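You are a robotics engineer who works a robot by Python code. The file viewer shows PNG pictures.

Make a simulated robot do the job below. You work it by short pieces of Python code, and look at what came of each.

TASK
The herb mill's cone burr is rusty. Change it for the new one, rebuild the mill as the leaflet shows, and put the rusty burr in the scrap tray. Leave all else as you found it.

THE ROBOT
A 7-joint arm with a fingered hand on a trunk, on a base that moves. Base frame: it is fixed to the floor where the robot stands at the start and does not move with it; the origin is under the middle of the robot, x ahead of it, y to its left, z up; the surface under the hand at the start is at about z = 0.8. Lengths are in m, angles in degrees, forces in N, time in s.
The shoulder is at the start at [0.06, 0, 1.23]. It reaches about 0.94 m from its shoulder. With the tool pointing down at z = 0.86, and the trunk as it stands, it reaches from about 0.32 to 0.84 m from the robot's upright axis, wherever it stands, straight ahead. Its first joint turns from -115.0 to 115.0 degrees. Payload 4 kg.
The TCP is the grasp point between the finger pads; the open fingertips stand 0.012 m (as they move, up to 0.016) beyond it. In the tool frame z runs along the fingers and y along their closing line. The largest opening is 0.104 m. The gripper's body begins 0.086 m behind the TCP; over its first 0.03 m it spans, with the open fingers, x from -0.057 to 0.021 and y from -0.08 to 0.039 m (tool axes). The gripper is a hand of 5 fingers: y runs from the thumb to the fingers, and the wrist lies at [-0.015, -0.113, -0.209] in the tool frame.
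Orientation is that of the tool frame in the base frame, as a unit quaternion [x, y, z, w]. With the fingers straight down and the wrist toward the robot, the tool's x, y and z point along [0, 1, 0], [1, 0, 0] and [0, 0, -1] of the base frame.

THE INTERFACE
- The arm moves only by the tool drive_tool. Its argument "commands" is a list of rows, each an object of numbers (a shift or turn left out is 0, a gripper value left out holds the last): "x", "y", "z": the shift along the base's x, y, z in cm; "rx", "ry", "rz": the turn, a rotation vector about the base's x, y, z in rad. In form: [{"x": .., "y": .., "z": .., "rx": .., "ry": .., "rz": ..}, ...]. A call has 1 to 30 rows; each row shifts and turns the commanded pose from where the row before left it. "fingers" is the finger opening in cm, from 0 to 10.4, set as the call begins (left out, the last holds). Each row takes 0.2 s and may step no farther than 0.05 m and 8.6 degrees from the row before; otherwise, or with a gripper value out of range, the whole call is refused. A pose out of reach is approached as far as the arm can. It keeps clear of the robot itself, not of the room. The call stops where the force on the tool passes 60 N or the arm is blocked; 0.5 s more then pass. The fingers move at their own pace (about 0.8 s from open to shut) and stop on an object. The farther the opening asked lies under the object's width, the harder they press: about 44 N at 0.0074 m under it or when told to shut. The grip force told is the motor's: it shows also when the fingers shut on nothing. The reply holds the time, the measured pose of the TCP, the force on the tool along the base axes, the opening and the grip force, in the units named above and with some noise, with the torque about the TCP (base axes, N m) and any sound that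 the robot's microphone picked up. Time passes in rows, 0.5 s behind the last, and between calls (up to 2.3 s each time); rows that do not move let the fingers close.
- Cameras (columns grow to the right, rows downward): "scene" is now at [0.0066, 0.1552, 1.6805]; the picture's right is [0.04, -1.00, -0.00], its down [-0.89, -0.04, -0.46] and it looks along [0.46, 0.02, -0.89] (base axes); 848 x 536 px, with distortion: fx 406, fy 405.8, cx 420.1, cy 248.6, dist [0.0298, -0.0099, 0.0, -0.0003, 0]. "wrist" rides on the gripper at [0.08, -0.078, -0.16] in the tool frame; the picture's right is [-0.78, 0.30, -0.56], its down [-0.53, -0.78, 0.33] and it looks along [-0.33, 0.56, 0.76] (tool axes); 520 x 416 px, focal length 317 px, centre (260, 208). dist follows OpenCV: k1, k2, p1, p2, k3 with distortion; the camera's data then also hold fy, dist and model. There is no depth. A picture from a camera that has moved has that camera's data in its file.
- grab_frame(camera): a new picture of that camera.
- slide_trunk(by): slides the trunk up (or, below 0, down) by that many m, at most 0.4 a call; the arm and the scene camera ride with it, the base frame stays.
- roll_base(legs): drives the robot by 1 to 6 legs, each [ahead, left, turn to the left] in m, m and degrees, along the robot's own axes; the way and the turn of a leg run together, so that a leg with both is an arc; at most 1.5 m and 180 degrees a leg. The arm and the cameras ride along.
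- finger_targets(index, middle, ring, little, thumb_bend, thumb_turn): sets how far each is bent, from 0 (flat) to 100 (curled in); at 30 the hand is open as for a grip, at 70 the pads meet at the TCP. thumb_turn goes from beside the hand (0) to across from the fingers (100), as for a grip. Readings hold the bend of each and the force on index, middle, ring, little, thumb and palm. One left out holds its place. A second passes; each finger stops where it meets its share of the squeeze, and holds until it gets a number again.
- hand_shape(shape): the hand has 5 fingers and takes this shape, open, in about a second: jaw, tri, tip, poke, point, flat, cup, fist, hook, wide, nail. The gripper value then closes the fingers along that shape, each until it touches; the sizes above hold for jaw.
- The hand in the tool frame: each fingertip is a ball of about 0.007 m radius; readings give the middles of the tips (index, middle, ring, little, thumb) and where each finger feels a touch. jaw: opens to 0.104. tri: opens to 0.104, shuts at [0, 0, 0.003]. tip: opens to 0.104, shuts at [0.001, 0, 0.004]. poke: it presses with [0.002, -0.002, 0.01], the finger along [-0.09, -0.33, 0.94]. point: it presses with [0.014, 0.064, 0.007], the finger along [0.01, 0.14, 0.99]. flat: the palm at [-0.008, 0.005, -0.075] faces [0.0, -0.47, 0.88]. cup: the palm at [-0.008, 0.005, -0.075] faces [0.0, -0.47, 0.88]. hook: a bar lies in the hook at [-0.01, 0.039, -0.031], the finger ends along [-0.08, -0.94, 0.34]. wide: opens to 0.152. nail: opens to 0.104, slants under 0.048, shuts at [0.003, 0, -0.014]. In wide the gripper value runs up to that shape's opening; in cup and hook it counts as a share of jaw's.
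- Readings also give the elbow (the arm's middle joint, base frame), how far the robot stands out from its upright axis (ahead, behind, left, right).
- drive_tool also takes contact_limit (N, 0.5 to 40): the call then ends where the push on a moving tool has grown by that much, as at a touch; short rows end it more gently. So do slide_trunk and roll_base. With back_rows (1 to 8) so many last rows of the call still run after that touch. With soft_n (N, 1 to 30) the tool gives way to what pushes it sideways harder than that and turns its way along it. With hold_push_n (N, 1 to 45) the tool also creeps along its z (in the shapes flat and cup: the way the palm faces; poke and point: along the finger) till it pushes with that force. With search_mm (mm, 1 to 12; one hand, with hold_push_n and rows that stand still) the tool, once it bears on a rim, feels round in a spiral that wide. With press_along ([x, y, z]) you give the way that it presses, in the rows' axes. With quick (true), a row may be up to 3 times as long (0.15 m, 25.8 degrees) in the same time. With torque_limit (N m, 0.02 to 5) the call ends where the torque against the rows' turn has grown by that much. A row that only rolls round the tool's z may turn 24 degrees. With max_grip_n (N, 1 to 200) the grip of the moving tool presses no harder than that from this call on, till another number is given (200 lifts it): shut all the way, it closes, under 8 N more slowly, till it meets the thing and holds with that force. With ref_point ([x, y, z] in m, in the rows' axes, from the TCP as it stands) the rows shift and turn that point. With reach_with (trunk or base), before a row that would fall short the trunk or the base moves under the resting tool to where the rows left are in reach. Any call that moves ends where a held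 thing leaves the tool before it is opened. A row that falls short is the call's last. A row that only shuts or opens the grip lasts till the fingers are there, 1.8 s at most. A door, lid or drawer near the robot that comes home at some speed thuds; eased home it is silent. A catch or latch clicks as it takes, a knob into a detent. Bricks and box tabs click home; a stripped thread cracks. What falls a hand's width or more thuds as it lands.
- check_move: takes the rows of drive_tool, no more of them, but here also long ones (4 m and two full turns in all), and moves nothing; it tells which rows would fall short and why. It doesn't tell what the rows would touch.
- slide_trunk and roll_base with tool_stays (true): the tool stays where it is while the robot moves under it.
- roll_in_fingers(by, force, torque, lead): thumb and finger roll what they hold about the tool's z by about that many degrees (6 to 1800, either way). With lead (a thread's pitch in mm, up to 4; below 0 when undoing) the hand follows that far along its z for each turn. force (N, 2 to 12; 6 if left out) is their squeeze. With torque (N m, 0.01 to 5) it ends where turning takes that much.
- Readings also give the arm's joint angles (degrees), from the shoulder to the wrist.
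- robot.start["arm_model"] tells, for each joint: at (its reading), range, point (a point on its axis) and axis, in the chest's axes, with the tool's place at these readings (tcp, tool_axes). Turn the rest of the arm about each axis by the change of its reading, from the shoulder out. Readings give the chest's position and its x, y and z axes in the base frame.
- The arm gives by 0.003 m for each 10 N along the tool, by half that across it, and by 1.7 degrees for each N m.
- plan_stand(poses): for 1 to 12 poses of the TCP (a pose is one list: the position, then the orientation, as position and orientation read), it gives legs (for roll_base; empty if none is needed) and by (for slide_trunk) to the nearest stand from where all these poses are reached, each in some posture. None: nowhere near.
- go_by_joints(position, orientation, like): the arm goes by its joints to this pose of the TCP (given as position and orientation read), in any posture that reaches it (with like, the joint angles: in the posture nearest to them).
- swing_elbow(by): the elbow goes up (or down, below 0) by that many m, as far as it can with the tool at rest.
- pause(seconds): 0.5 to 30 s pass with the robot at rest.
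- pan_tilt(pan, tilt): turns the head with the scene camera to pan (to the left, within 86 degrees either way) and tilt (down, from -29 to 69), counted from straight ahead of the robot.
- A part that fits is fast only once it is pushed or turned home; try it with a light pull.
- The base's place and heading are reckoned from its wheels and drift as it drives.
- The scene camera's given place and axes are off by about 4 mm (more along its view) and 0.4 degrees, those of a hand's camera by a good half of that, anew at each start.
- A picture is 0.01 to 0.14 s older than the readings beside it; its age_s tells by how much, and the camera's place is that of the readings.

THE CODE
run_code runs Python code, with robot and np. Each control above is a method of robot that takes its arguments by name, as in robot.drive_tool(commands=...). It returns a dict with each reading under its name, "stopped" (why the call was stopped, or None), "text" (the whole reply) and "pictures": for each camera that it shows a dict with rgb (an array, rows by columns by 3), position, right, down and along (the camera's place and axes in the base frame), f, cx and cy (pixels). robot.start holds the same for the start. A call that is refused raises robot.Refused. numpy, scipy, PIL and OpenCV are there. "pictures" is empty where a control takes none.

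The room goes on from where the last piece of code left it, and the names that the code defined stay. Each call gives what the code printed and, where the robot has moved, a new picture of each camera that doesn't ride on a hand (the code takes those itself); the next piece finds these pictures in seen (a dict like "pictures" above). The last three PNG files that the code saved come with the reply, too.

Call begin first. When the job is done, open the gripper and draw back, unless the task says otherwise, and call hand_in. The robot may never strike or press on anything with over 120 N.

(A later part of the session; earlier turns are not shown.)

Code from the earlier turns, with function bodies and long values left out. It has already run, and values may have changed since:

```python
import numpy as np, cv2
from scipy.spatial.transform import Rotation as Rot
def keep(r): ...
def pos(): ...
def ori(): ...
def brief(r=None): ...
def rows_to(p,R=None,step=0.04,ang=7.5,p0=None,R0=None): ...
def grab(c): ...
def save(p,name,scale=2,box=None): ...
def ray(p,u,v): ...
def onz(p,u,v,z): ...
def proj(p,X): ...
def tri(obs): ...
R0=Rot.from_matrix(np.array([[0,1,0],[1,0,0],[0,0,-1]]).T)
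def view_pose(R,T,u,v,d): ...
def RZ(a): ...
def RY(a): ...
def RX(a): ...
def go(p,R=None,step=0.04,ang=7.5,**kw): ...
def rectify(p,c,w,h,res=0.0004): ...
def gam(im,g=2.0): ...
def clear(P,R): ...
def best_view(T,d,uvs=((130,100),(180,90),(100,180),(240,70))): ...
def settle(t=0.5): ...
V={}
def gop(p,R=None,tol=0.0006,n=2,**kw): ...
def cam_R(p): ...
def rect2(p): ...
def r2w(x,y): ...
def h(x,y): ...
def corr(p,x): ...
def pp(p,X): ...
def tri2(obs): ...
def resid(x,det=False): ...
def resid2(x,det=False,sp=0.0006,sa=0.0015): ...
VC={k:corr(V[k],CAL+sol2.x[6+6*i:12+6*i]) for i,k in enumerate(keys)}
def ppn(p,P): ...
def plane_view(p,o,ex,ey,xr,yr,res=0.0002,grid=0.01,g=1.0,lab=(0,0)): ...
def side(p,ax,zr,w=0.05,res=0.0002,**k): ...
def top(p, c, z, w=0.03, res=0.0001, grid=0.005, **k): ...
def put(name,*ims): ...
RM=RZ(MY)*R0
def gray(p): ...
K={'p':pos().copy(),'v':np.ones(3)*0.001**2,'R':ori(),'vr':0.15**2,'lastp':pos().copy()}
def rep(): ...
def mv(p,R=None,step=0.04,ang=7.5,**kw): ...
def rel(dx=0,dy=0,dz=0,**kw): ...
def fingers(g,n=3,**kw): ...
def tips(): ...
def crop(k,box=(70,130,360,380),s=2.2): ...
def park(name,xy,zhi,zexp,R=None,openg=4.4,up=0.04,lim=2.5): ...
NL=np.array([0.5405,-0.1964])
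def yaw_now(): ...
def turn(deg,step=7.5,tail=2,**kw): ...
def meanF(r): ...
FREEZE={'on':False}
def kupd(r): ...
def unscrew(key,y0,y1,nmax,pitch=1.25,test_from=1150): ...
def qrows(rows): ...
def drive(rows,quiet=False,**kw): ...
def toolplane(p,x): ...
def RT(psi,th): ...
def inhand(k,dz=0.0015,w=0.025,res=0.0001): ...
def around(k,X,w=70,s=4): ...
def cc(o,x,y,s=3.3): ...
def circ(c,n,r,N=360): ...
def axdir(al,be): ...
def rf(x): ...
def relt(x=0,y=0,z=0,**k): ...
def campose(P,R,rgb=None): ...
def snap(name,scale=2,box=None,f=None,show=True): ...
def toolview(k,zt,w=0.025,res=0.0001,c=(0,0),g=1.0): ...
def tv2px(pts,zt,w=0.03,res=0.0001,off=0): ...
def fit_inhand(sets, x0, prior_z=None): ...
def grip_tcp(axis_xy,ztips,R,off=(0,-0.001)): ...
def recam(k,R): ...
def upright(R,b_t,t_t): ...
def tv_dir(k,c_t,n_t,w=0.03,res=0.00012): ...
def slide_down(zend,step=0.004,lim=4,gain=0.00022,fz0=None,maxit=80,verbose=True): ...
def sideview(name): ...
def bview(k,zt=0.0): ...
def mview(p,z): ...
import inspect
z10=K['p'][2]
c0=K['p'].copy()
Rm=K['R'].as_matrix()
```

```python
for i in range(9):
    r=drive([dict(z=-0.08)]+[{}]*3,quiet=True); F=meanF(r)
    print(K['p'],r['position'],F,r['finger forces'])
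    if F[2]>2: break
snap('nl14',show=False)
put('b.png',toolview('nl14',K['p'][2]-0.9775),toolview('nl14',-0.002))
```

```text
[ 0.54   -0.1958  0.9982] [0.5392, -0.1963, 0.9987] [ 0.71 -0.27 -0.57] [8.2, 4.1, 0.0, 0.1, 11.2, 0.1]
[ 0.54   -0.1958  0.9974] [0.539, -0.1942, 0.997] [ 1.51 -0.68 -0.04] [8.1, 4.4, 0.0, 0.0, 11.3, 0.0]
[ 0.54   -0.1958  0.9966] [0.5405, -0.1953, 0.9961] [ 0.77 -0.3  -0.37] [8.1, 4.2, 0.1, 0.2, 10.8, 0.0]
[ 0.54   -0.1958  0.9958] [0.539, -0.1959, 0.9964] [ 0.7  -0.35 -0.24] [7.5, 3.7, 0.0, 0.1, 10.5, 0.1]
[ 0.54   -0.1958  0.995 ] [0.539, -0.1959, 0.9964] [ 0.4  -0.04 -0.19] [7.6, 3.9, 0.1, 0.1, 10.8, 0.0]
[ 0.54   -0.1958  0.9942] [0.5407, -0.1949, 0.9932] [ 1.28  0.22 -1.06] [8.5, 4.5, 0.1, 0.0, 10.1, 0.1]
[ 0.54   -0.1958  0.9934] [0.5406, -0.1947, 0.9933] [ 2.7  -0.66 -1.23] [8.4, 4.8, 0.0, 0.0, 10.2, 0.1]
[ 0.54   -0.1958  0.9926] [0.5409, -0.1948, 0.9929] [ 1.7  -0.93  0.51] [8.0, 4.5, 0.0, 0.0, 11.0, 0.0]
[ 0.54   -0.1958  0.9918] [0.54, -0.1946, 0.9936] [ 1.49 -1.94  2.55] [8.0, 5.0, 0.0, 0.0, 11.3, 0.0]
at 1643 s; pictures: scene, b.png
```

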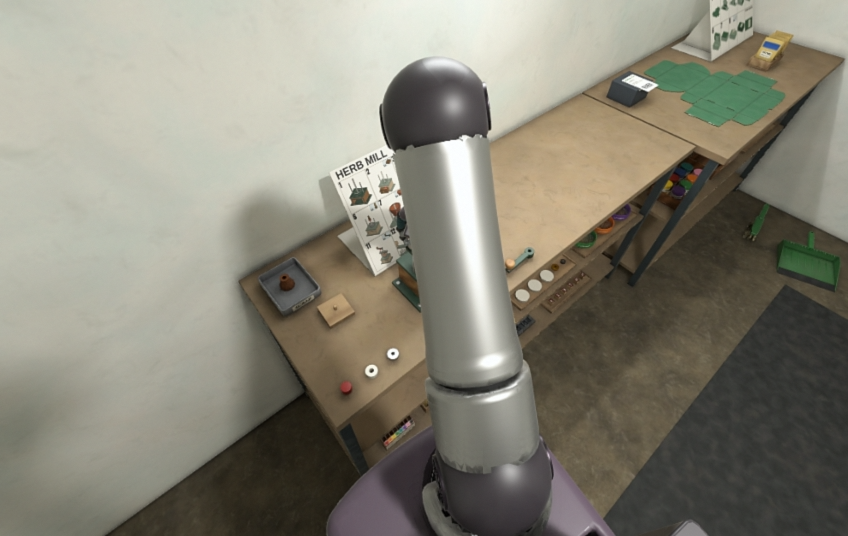

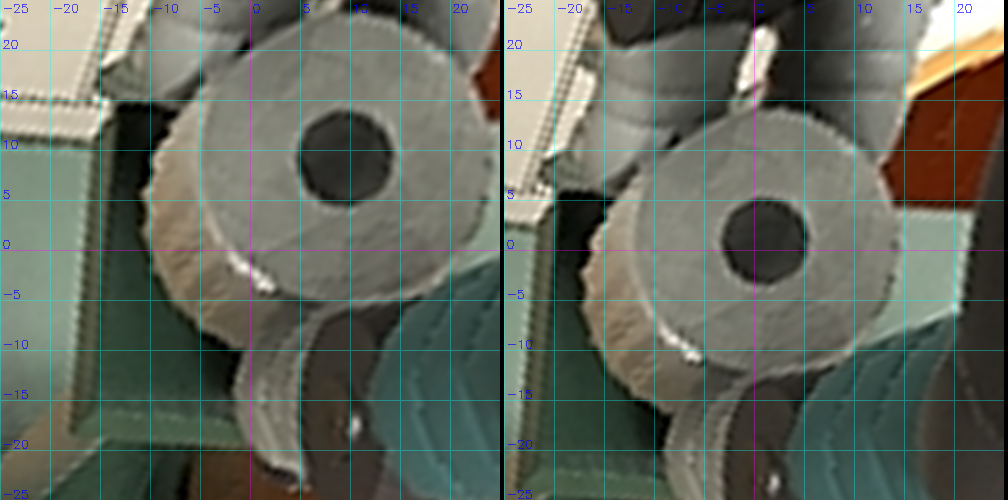

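```python
drive([dict(x=0.04,y=-0.06,z=0.02)]+[{}]*3)
r=turn(70-yaw_now(),tail=3,torque_limit=0.25)
snap('nl15',show=False)
print(yaw_now())
put('b.png',toolview('nl15',-0.002),crop('nl15',(100,150,360,400),2))
```

```text
est [ 0.5404 -0.1964  0.992 ] read [0.54, -0.1949, 0.9937] F [1.65, -0.66, 2.56] T [0.02, -0.06, 0.03] gap 0.0158 gf 11.3 ff [8.8, 4.6, 0.0, 0.0, 10.9, 0.0] 
est [ 0.5422 -0.1976  0.9933] read [0.5422, -0.1976, 0.9933] F [5.0, -4.1, 0.4] T [0.01, -0.06, -0.19] gap 0.0162 gf 10.9 ff [9.8, 7.6, 0.1, 0.0, 10.9, 0.1] STOP stopped in row 6: the torque grew by the amount asked; the commanded pose is now the measured one
45.69487096588094
at 1646 s; pictures: scene, b.png
```

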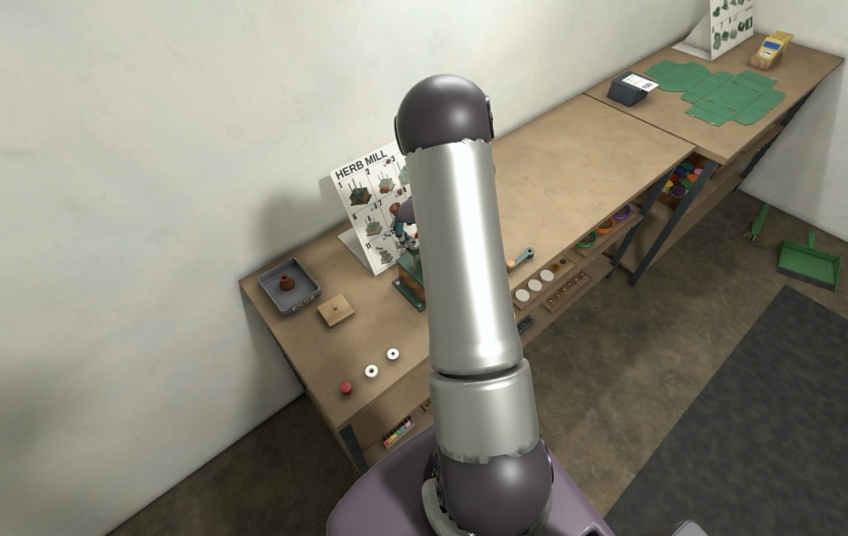

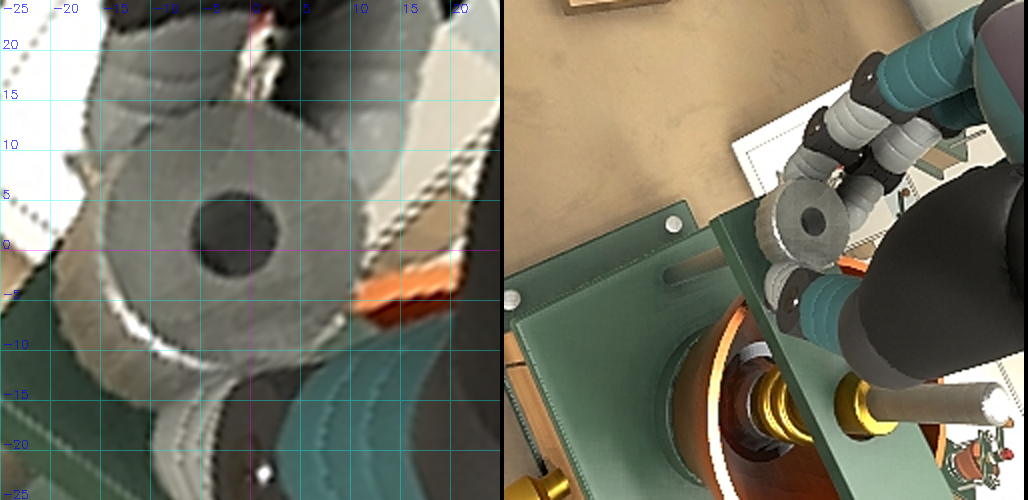

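```python
r=turn(-6,tail=2)
fingers(3.8,n=4)
FREEZE['on']=False
mv([0.5404,-0.1962,0.9945],RZ(40)*R0,step=0.002)
snap('nl16',show=False)
put('b.png',toolview('nl16',0.0),top(VC['nl16'],NL,0.9945,w=0.025),crop('nl16',(100,150,360,400),2))
```

```text
est [ 0.5422 -0.1976  0.9933] read [0.5424, -0.1972, 0.993] F [3.45, -1.46, -0.75] T [-0.03, -0.02, -0.1] gap 0.0156 gf 10.9 ff [9.0, 6.3, 0.0, 0.1, 9.6, 0.0] 
est [ 0.5422 -0.1976  0.9933] read [0.5422, -0.1969, 0.9933] F [0.9, -0.14, 0.29] T [0.0, -0.01, 0.01] gap 0.038 gf 0.1 ff [0.0, 0.0, 0.0, 0.2, 0.0, 0.0] 
est [ 0.5401 -0.1959  0.9936] read [0.5399, -0.1956, 0.9928] F [-0.7, -0.2, -0.1] T [0.01, -0.04, 0.03] gap 0.0382 gf 0.0 ff [0.0, 0.0, 0.0, 0.0, 0.0, 0.0]
at 1650 s; pictures: scene, b.png
```

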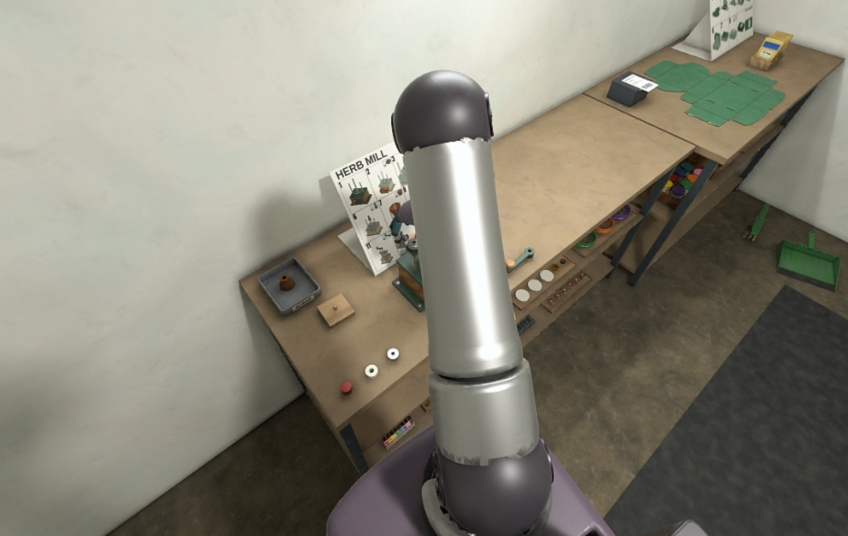

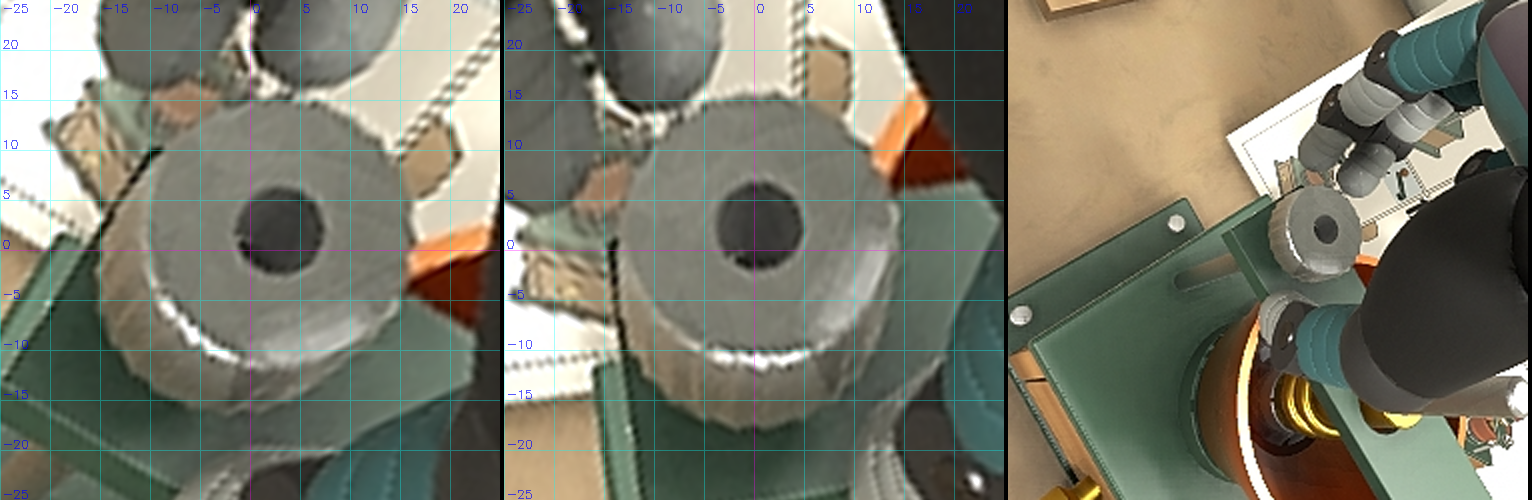

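```python
mv([0.5404,-0.1962,1.02],None,step=0.008,contact_limit=3,quiet=True)
mv([0.5404,-0.1962,1.07],None,step=0.02,quiet=True)
mv([0.5404,-0.1962,1.07],RM,quiet=True)
snap('nl17',show=False)
mv([0.54,-0.30,1.065],RM,quiet=True)
snap('nl18',show=False)
for k in ('l0','l1','l2','l3','l4'): print(k,V[k]['est'])
put('b.png',top(VC['nl17'],NL,0.9955,w=0.025),top(VC['nl18'],NL,0.9955,w=0.025),side(VC['nl17'],NL,(0.95,1.04),w=0.03,res=0.00018),side(VC['nl18'],NL,(0.95,1.04),w=0.03,res=0.00018))
put('a.png',*[crop(k,(140,170,340,370),1.9) for k in ('l0','l1','l2','l3','l4')])
```

```text
l0 [ 0.5406 -0.1964  1.0199]
l1 [ 0.5404 -0.1963  0.9926]
l2 [ 0.54   -0.1963  1.0014]
l3 [ 0.5399 -0.1954  0.9965]
l4 [ 0.5399 -0.1953  1.0108]
at 1656 s; pictures: scene, b.png, a.png
```

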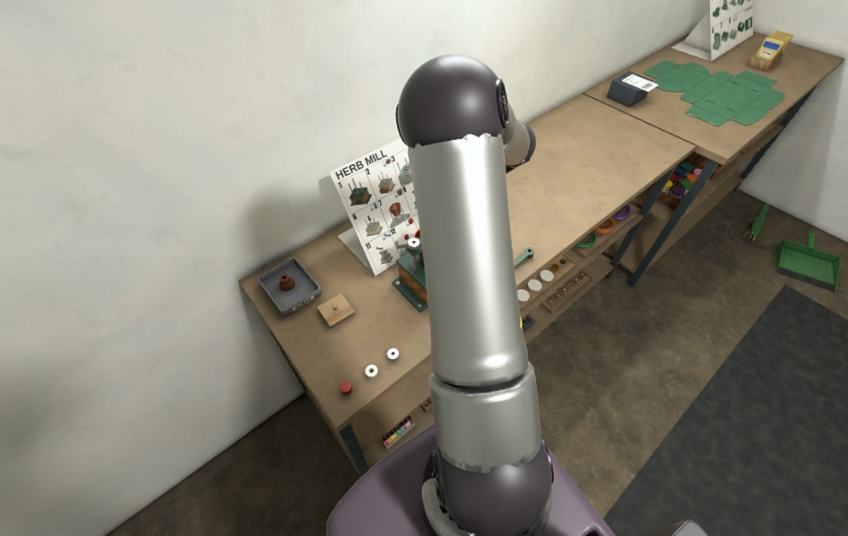

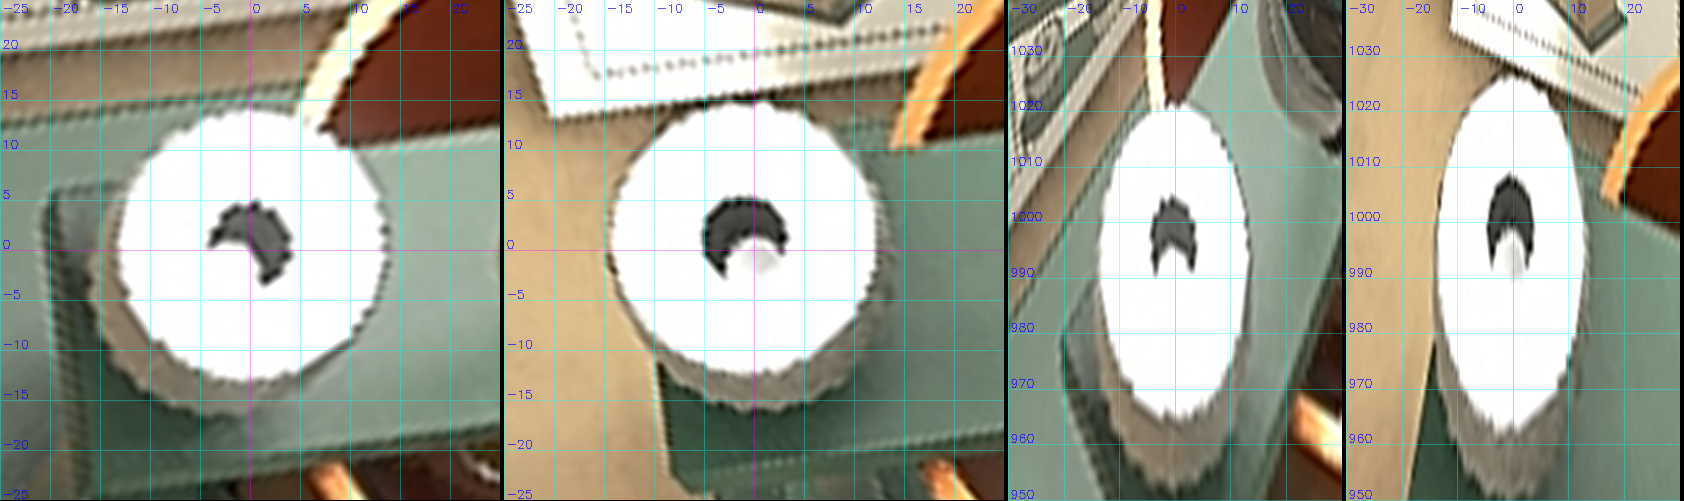

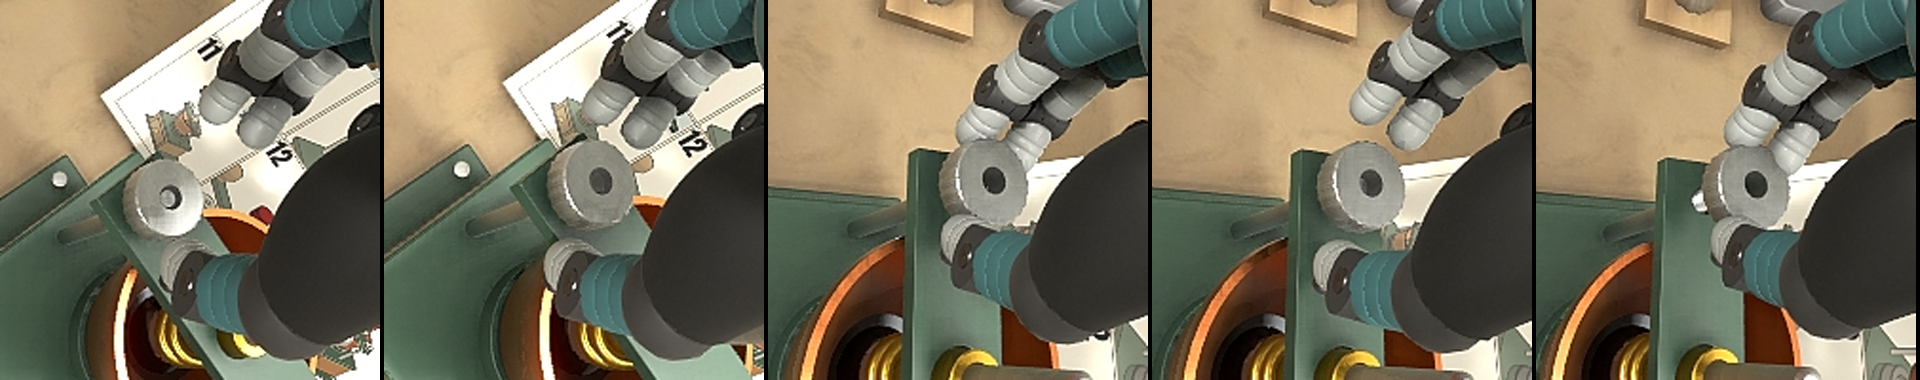

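```python
mv([0.5404,-0.1958,1.07],RM,quiet=True)
mv([0.5404,-0.1958,1.06],RZ(70)*R0,quiet=True)
mv([0.5404,-0.1958,1.015],None,step=0.01,quiet=True,contact_limit=3)
mv([0.5404,-0.1958,0.9955],None,step=0.004,contact_limit=3)
snap('nl19',show=False)
put('b.png',toolview('nl19',-0.001),toolview('l3',0.0),toolview('l1',0.0005))
```

```text
est [ 0.5404 -0.1958  0.9957] read [0.5406, -0.1957, 0.9966] F [-1.4, 0.2, -0.2] T [0.01, 0.0, 0.01] gap 0.0382 gf 0.1 ff [0.0, 0.0, 0.0, 0.0, 0.0, 0.0]
at 1664 s; pictures: scene, b.png
```

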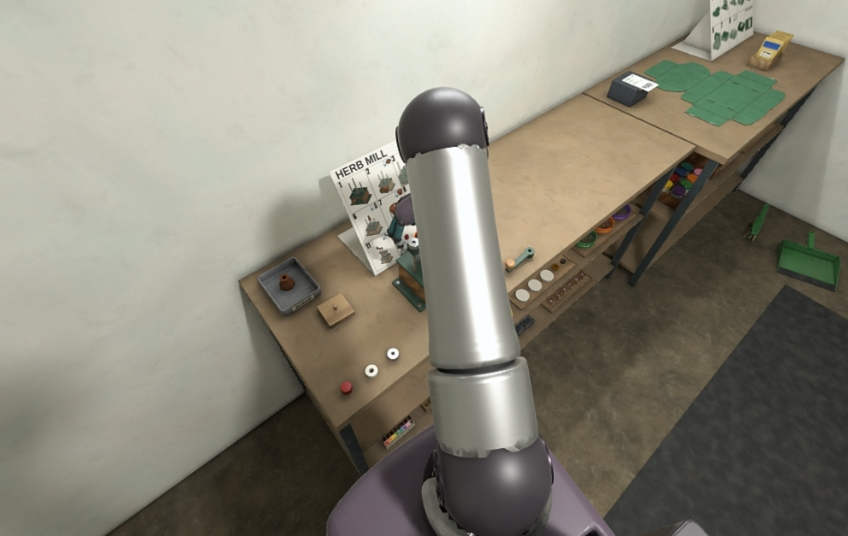

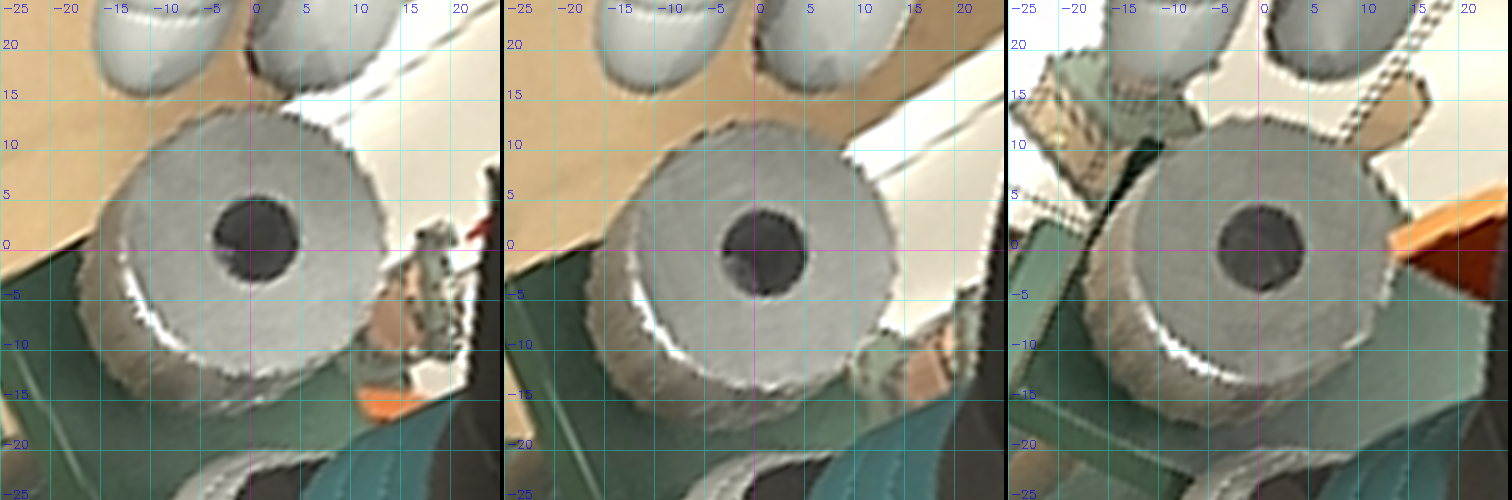

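```python
relt(-0.0002,0.0006,0,quiet=True) if 'quiet' in inspect.signature(relt).parameters or any(p.kind==p.VAR_KEYWORD for p in inspect.signature(relt).parameters.values()) else relt(-0.0002,0.0006,0)
FREEZE['on']=True
fingers(0,n=5,max_grip_n=11)
snap('nl20',show=False)
drive([dict(z=-0.06)]+[{}]*3)
for i in range(4):
    r=turn(-15,tail=3,torque_limit=0.15); print(yaw_now())
    if r['stopped']: break
snap('nl21',show=False)
put('b.png',toolview('nl20',-0.001),toolview('nl21',-0.001))
```

```text
est [ 0.5408 -0.1953  0.9957] read [0.5404, -0.1961, 0.996] F [-0.2, -0.85, 0.1] T [-0.02, -0.01, 0.03] gap 0.0213 gf 11.2 ff [4.4, 4.5, 0.0, 0.0, 10.8, 0.1] 
est [ 0.5408 -0.1953  0.9951] read [0.5412, -0.1955, 0.9959] F [-0.8, -1.33, 1.0] T [0.0, -0.03, 0.02] gap 0.0214 gf 11.1 ff [4.9, 4.6, 0.0, 0.0, 11.0, 0.0] 
est [ 0.5408 -0.1953  0.9951] read [0.5402, -0.1954, 0.9968] F [0.46, -1.55, -0.21] T [0.01, 0.0, 0.02] gap 0.0209 gf 10.9 ff [4.3, 5.3, 0.0, 0.0, 9.8, 0.0] 
55.100762823349996
est [ 0.5408 -0.1953  0.9951] read [0.5402, -0.1955, 0.9967] F [-0.26, -1.71, 0.92] T [0.0, -0.01, 0.01] gap 0.021 gf 11.2 ff [4.7, 4.9, 0.0, 0.0, 10.9, 0.0] 
40.08926859092242
est [ 0.5408 -0.1953  0.9951] read [0.5403, -0.1953, 0.9966] F [-0.36, -2.04, 1.03] T [-0.02, 0.02, 0.04] gap 0.0203 gf 10.9 ff [5.4, 5.3, 0.0, 0.1, 10.5, 0.0] 
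25.077774358494846
est [ 0.5408 -0.1953  0.9951] read [0.5407, -0.195, 0.9967] F [-1.95, -2.23, 1.44] T [0.01, 0.04, 0.05] gap 0.0193 gf 11.5 ff [4.8, 4.9, 0.0, 0.1, 11.2, 0.0] 
10.066280126067275
at 1673 s; pictures: scene, b.png
```

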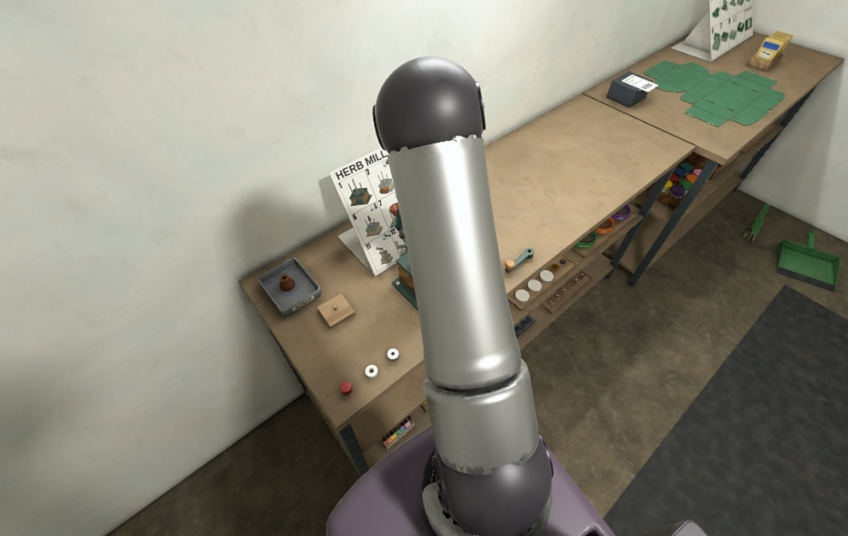

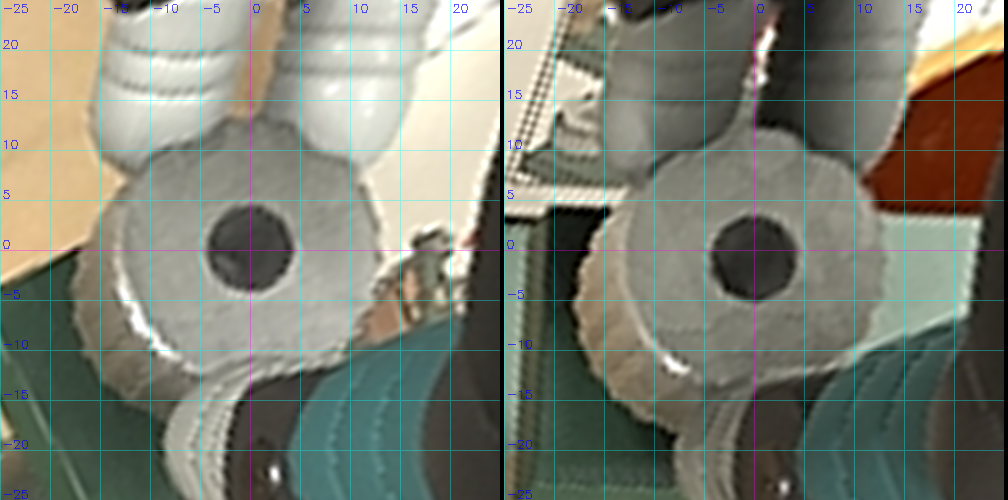

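```python
SCR={'L':60,'R':0}
def screw(key,y0,y1,n,zmin=0.990,tl=0.2,grip=11,push=0.04,pitch=1.25,adj=0.00012):
    for k in range(n):
        fingers(3.8,n=2,quiet=True)
        turn(y0-yaw_now(),quiet=True,tail=1)
        fingers(0,n=4,max_grip_n=grip,quiet=True)
        m=int(np.ceil((y0-y1)/7.5)); a=(y1-y0)/m
        dz=-min(pitch*(y0-y1)/3600, max(0,(K['p'][2]-zmin)*100))
        rows=[dict(z=-push)]+[dict(rz=np.radians(a),z=dz/m)]*m+[{}]*2
        r=drive(rows,torque_limit=tl,quiet=True)
        SCR[key]+=y0-yaw_now()
        F=meanF(r)
        print(k,round(SCR[key]),K['p'],r['position'][2],'F',F,'T',r['torque'],'gap',r['finger_gap'],r['finger forces'][:2],r['finger forces'][4],r.get('sound',''),r['stopped'] or '')
        if r['stopped']: return 'stop'
        d=np.clip(F[:2]*adj,-0.0003,0.0003)
        drive([dict(z=push,x=d[0]*100,y=d[1]*100)],quiet=True)
    return 'on'
fingers(3.8,n=2,quiet=True)
drive([dict(x=-0.02,y=-0.05,z=-0.14)],quiet=True)
screw('L',70,7,5)
r=drive([dict(z=0.07)]*2+[{}]*3); 
snap('nl22',show=False)
drive([dict(z=-0.14)]+[{}],quiet=True)
put('b.png',toolview('nl22',-0.001))
```

```text
0 123 [ 0.5406 -0.1958  0.9931] 0.9927 F [0.09 0.11 2.01] T [0.0, -0.04, 0.03] gap 0.0208 [6.0, 4.2] 8.8  
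1 186 [ 0.5406 -0.1958  0.9929] 0.9933 F [1.06 1.53 0.13] T [0.0, -0.01, 0.06] gap 0.0199 [6.9, 4.4] 9.0  
2 249 [ 0.5407 -0.1956  0.9927] 0.993 F [-0.99 -0.37  1.19] T [0.01, -0.02, 0.05] gap 0.0202 [6.4, 4.0] 9.6  
3 312 [ 0.5406 -0.1956  0.9925] 0.993 F [ 0.3  -1.72 -0.14] T [-0.02, -0.01, 0.04] gap 0.0188 [4.2, 6.0] 10.4  
4 375 [ 0.5406 -0.1958  0.9923] 0.9933 F [-1.89 -0.99  0.1 ] T [0.03, 0.0, 0.05] gap 0.0182 [3.7, 4.3] 9.2  
est [ 0.5404 -0.1959  0.9941] read [0.541, -0.1954, 0.9939] F [-0.4, 0.24, -4.59] T [0.01, -0.01, 0.07] gap 0.0179 gf 10.8 ff [5.5, 5.8, 0.0, 0.0, 9.9, 0.1]
at 1722 s; pictures: scene, b.png
```

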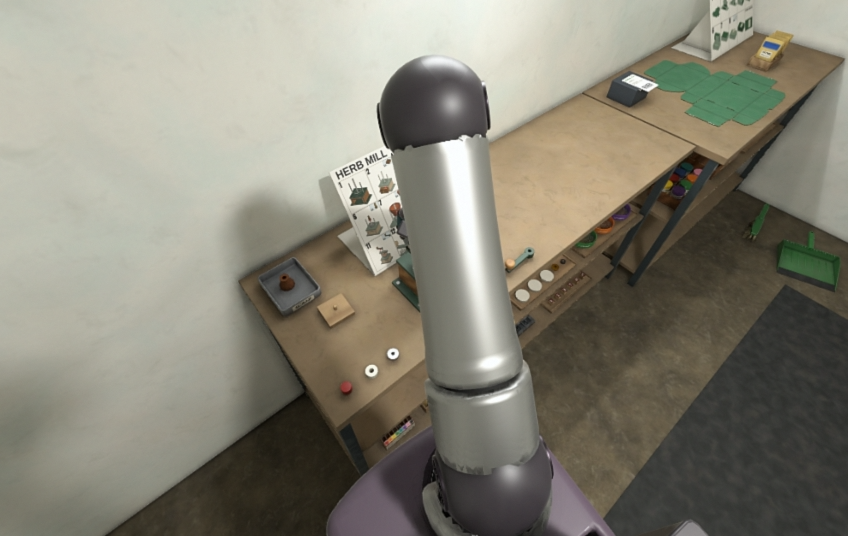

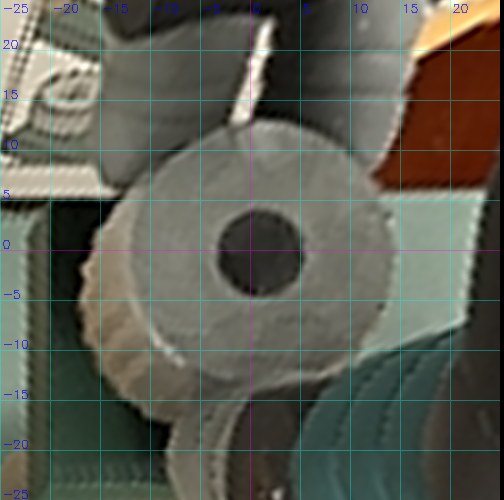

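```python
res=screw('L',70,7,22,zmin=0.9902,tl=0.14,push=0.02)
print(res); rep()
snap('nl23',show=False)
put('b.png',toolview('nl23',-0.001),crop('nl23',(100,150,360,400),2))
```

```text
0 438 [ 0.5404 -0.1959  0.9923] 0.9934 F [-1.31 -1.21  0.02] T [0.0, 0.06, 0.01] gap 0.0175 [5.5, 4.1] 10.2  
1 501 [ 0.5402 -0.196   0.9921] 0.9928 F [-1.03 -1.11  0.42] T [-0.01, 0.0, -0.01] gap 0.0165 [6.5, 4.3] 10.6  
2 564 [ 0.5401 -0.1961  0.9919] 0.9927 F [-0.66 -1.64 -0.12] T [-0.05, 0.02, 0.0] gap 0.018 [5.2, 5.2] 10.2  
3 627 [ 0.54   -0.1963  0.9917] 0.9922 F [-0.7  -1.33 -0.17] T [0.01, -0.01, 0.02] gap 0.0175 [6.5, 4.5] 10.7  
4 690 [ 0.5399 -0.1965  0.9915] 0.9927 F [ 0.11 -0.21  0.23] T [-0.03, 0.0, 0.02] gap 0.0181 [4.0, 3.7] 7.4  
5 753 [ 0.5399 -0.1965  0.9913] 0.9932 F [-0.9  -0.48  0.51] T [0.04, 0.0, 0.04] gap 0.0177 [5.1, 4.4] 9.9  
6 816 [ 0.5398 -0.1966  0.9911] 0.9913 F [-2.27  0.48 -0.24] T [0.01, 0.0, -0.05] gap 0.0183 [6.2, 3.0] 10.7  
7 879 [ 0.5395 -0.1965  0.9909] 0.9921 F [-0.86  2.8   0.25] T [0.01, 0.02, 0.04] gap 0.0182 [8.1, 3.2] 10.2  
8 942 [ 0.5394 -0.1962  0.9907] 0.9921 F [0.08 0.4  0.13] T [-0.04, -0.02, 0.09] gap 0.0177 [5.6, 5.5] 10.3  
9 1005 [ 0.5394 -0.1962  0.9905] 0.9909 F [0.11 2.07 0.12] T [-0.02, -0.06, 0.06] gap 0.0183 [7.7, 4.3] 9.6  
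10 1068 [ 0.5394 -0.196   0.9903] 0.9912 F [-2.65  0.12  0.13] T [0.0, -0.01, 0.02] gap 0.0209 [4.1, 4.1] 9.8  
11 1131 [ 0.5391 -0.196   0.9901] 0.9907 F [0.81 0.49 0.13] T [-0.01, -0.05, 0.04] gap 0.0187 [7.0, 4.4] 9.4  
12 1194 [ 0.5392 -0.1959  0.99  ] 0.9902 F [1.76 2.11 0.51] T [0.01, -0.03, 0.02] gap 0.0192 [7.2, 4.7] 8.6  
13 1258 [ 0.5394 -0.1956  0.99  ] 0.991 F [-1.33  1.56  0.22] T [0.03, 0.04, 0.0] gap 0.0191 [4.6, 5.9] 10.8  
14 1321 [ 0.5392 -0.1954  0.99  ] 0.9911 F [-0.22  0.17  0.21] T [-0.04, -0.03, 0.03] gap 0.0184 [3.8, 4.4] 7.9  
15 1384 [ 0.5392 -0.1954  0.99  ] 0.9898 F [ 0.89  0.17 -0.5 ] T [-0.01, 0.02, 0.02] gap 0.0197 [3.7, 3.5] 6.6  
16 1447 [ 0.5393 -0.1954  0.99  ] 0.9906 F [-0.05  2.09 -0.19] T [0.02, 0.01, 0.03] gap 0.0185 [5.4, 5.4] 9.7  
17 1510 [ 0.5393 -0.1951  0.99  ] 0.9908 F [-1.44 -0.38 -0.13] T [-0.03, -0.04, -0.01] gap 0.0206 [4.7, 4.9] 9.7  
18 1573 [ 0.5391 -0.1951  0.99  ] 0.9902 F [-2.75  1.07 -0.17] T [0.0, 0.01, 0.01] gap 0.0212 [5.1, 4.4] 10.8  
19 1636 [ 0.5388 -0.195   0.99  ] 0.9909 F [0.99 1.66 0.01] T [0.02, 0.0, 0.06] gap 0.0204 [5.5, 5.2] 8.7  
20 1699 [ 0.5389 -0.1948  0.99  ] 0.9906 F [2.57 1.07 0.13] T [0.04, -0.02, 0.01] gap 0.019 [7.5, 5.4] 9.3  
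21 1762 [ 0.5392 -0.1947  0.99  ] 0.9906 F [1.86 1.72 0.41] T [0.01, 0.03, 0.06] gap 0.018 [6.5, 5.8] 9.2  
on
est [ 0.5394 -0.1945  0.9902] read [0.5397, -0.1933, 0.9906] F [2.2, 2.7, 1.1] T [0.02, -0.01, 0.07] gap 0.018 gf 11.8 ff [6.3, 5.9, 0.1, 0.0, 9.1, 0.0]
at 1923 s; pictures: scene, b.png
```

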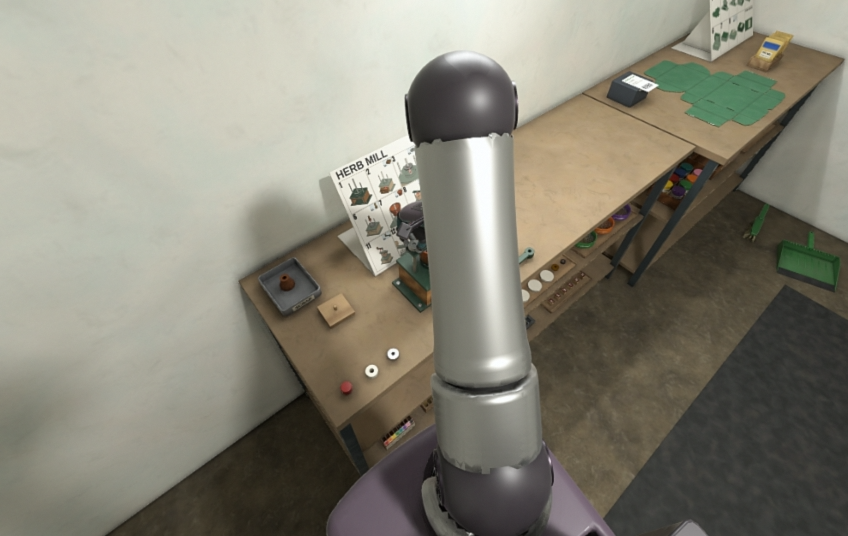

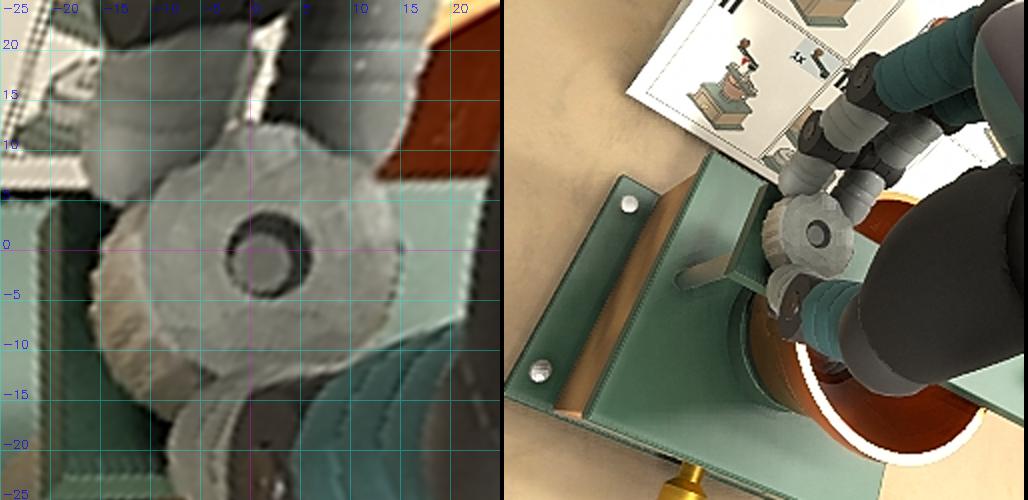

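```python
fingers(3.8,n=3,quiet=True)
FREEZE['on']=False
Rl=V['l0']['R']; Rl=Rl if isinstance(Rl,Rot) else Rot.from_quat(Rl)
yw=np.degrees((Rl*R0.inv()).as_rotvec()); print(yw)
mv([0.5400,-0.196,1.0],None,step=0.004,quiet=True)
mv(V['l0']['est'],RZ(round(yw[2]))*R0,step=0.008)
snap('nl24',show=False)
put('b.png',toolview('l0',0.0285),toolview('nl24',0.0285))
put('a.png',crop('l0',(170,220,300,340),7),crop('nl24',(170,220,300,340),7))
```

```text
[ 0.247  -0.247  35.0754]
est [ 0.54   -0.1969  1.02  ] read [0.5391, -0.1976, 1.0201] F [0.5, 0.3, -0.2] T [-0.02, -0.01, -0.01] gap 0.0392 gf 0.2 ff [0.1, 0.0, 0.0, 0.0, 0.1, 0.0]
at 1928 s; pictures: scene, b.png, a.png
```

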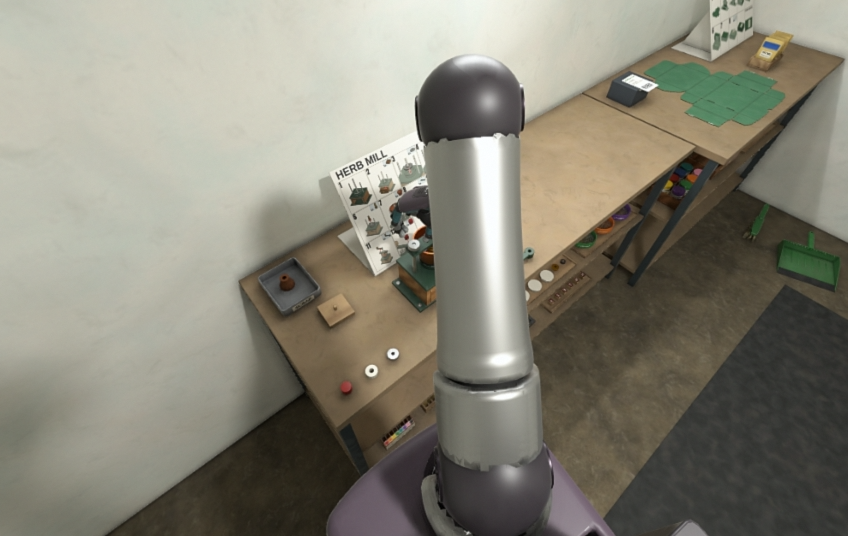

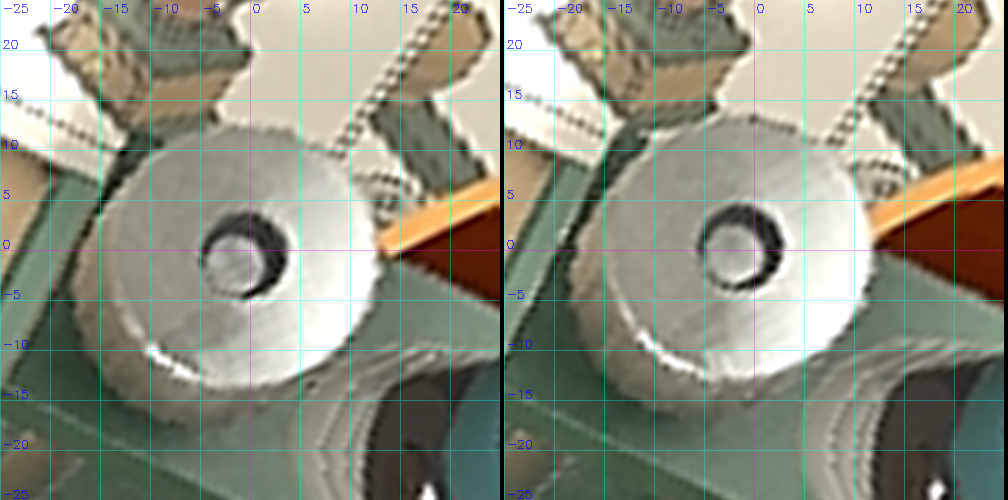

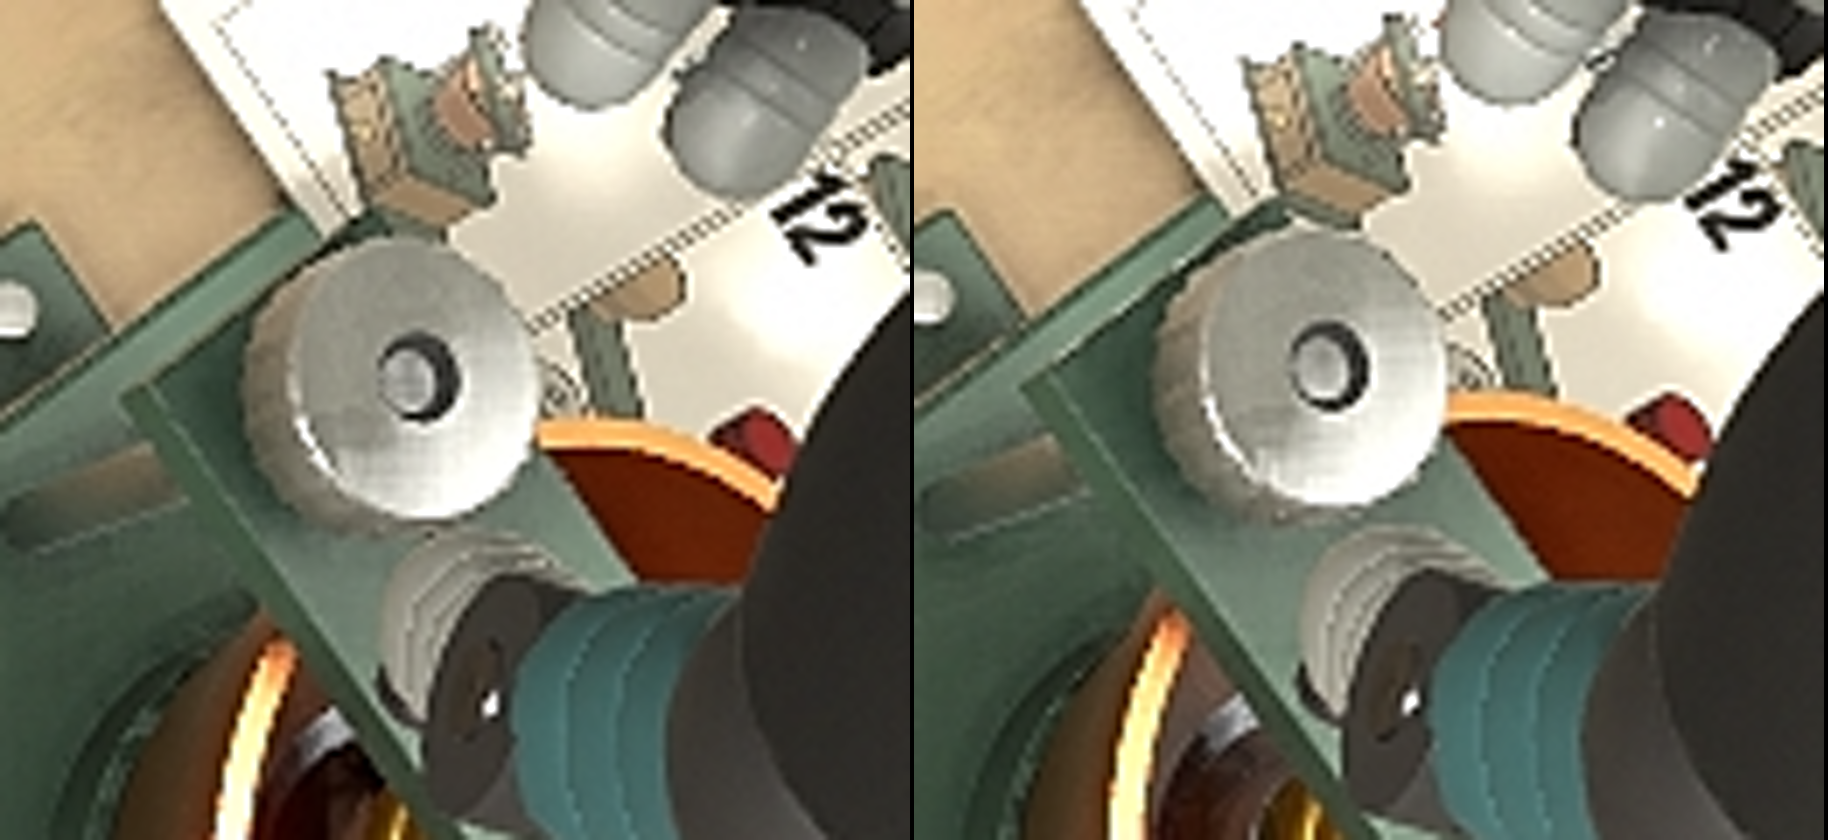

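```python
mv([0.5403,-0.1959,1.0],RZ(70)*R0,step=0.008,quiet=True)
mv([0.5403,-0.1959,0.9897],None,step=0.002,contact_limit=2.5)
snap('nl25',show=False)
FREEZE['on']=True
fingers(0,n=5,max_grip_n=11)
snap('nl26',show=False)
for i in range(4):
    r=turn(-15.5,tail=3,torque_limit=0.15)
    if r['stopped']: break
print(r['text'])
snap('nl27',show=False)
put('b.png',toolview('nl25',-0.001),toolview('nl26',-0.001),toolview('nl27',-0.001))
```

```text
est [ 0.5405 -0.1962  0.9895] read [0.5414, -0.1974, 0.9891] F [0.4, 0.4, 0.9] T [0.0, -0.01, -0.04] gap 0.0392 gf 0.1 ff [0.0, 0.0, 0.1, 0.0, 0.1, 0.0] 
est [ 0.5405 -0.1962  0.9895] read [0.5416, -0.1969, 0.9893] F [0.43, 0.74, 0.29] T [0.02, 0.02, 0.02] gap 0.0189 gf 8.1 ff [4.3, 4.0, 0.0, 0.0, 6.2, 0.0] 
est [ 0.5405 -0.1962  0.9895] read [0.5396, -0.1955, 0.9899] F [-0.55, 0.33, 1.17] T [0.01, -0.01, 0.04] gap 0.0197 gf 11.4 ff [5.3, 4.4, 0.0, 0.0, 9.5, 0.0] 
est [ 0.5405 -0.1962  0.9895] read [0.5403, -0.1962, 0.989] F [0.82, -1.21, -0.12] T [0.01, -0.02, 0.05] gap 0.0202 gf 11.4 ff [4.4, 4.8, 0.0, 0.1, 9.3, 0.1] 
est [ 0.5405 -0.1962  0.9895] read [0.5405, -0.1962, 0.9888] F [-0.92, -1.73, 0.1] T [-0.04, 0.02, 0.07] gap 0.0202 gf 11.1 ff [4.8, 4.5, 0.1, 0.0, 10.1, 0.1] 
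est [ 0.5405 -0.1962  0.9895] read [0.5403, -0.1962, 0.989] F [-1.47, -0.97, -0.02] T [-0.01, 0.01, 0.06] gap 0.0197 gf 11.2 ff [5.0, 4.4, 0.0, 0.0, 10.4, 0.0] 
clock: 1939.8
position: [0.5403, -0.1962, 0.989]
orientation: [0.656, 0.755, 0.0, 0.001]
force: [-2.0, -1.1, -0.5]
mean force: [-1.47, -0.97, -0.02]
torque: [-0.01, 0.01, 0.06]
finger_gap: 0.0197
grasp_force: 11.2
shape: tri
bend: [63.0, 64.0, 100.0, 100.0, 62.0, 100.0]
finger forces: [5.0, 4.4, 0.0, 0.0, 10.4, 0.0]
fingertips: [[0.009, 0.0172, 0.0036], [-0.0087, 0.0166, 0.0031], [-0.0257, -0.0036, -0.065], [-0.0369, -0.0045, -0.0709], [-0.0006, -0.0184, 0.0027]]
touch: [[0.0059, 0.013, 0.0046], [-0.007, 0.0112, 0.0034], -, -, [0.0012, -0.0133, 0.0032]]
joint angles: [24.9, 42.3, -8.4, 103.8, -94.6, -27.2, 65.5]
elbow: [0.2761, -0.1002, 1.4837]
joints allow a turn about the tool's z of: [220.0, -310.0]
trunk travel left (down, up): [-0.808, 0.182]
robot x, y, heading: [0.0027, -0.0011, -0.2]
stands out: [0.597, 0.276, 0.276, 0.28]
chest position: [0.0015, 0.0012, 1.2289]
chest axes: [[1.0, 0.0, -0.0014], [0.0, 1.0, 0.0003], [0.0014, -0.0003, 1.0]]
head pan, tilt: [-31.9, 49.9]
at 1940 s; pictures: scene, b.png
```

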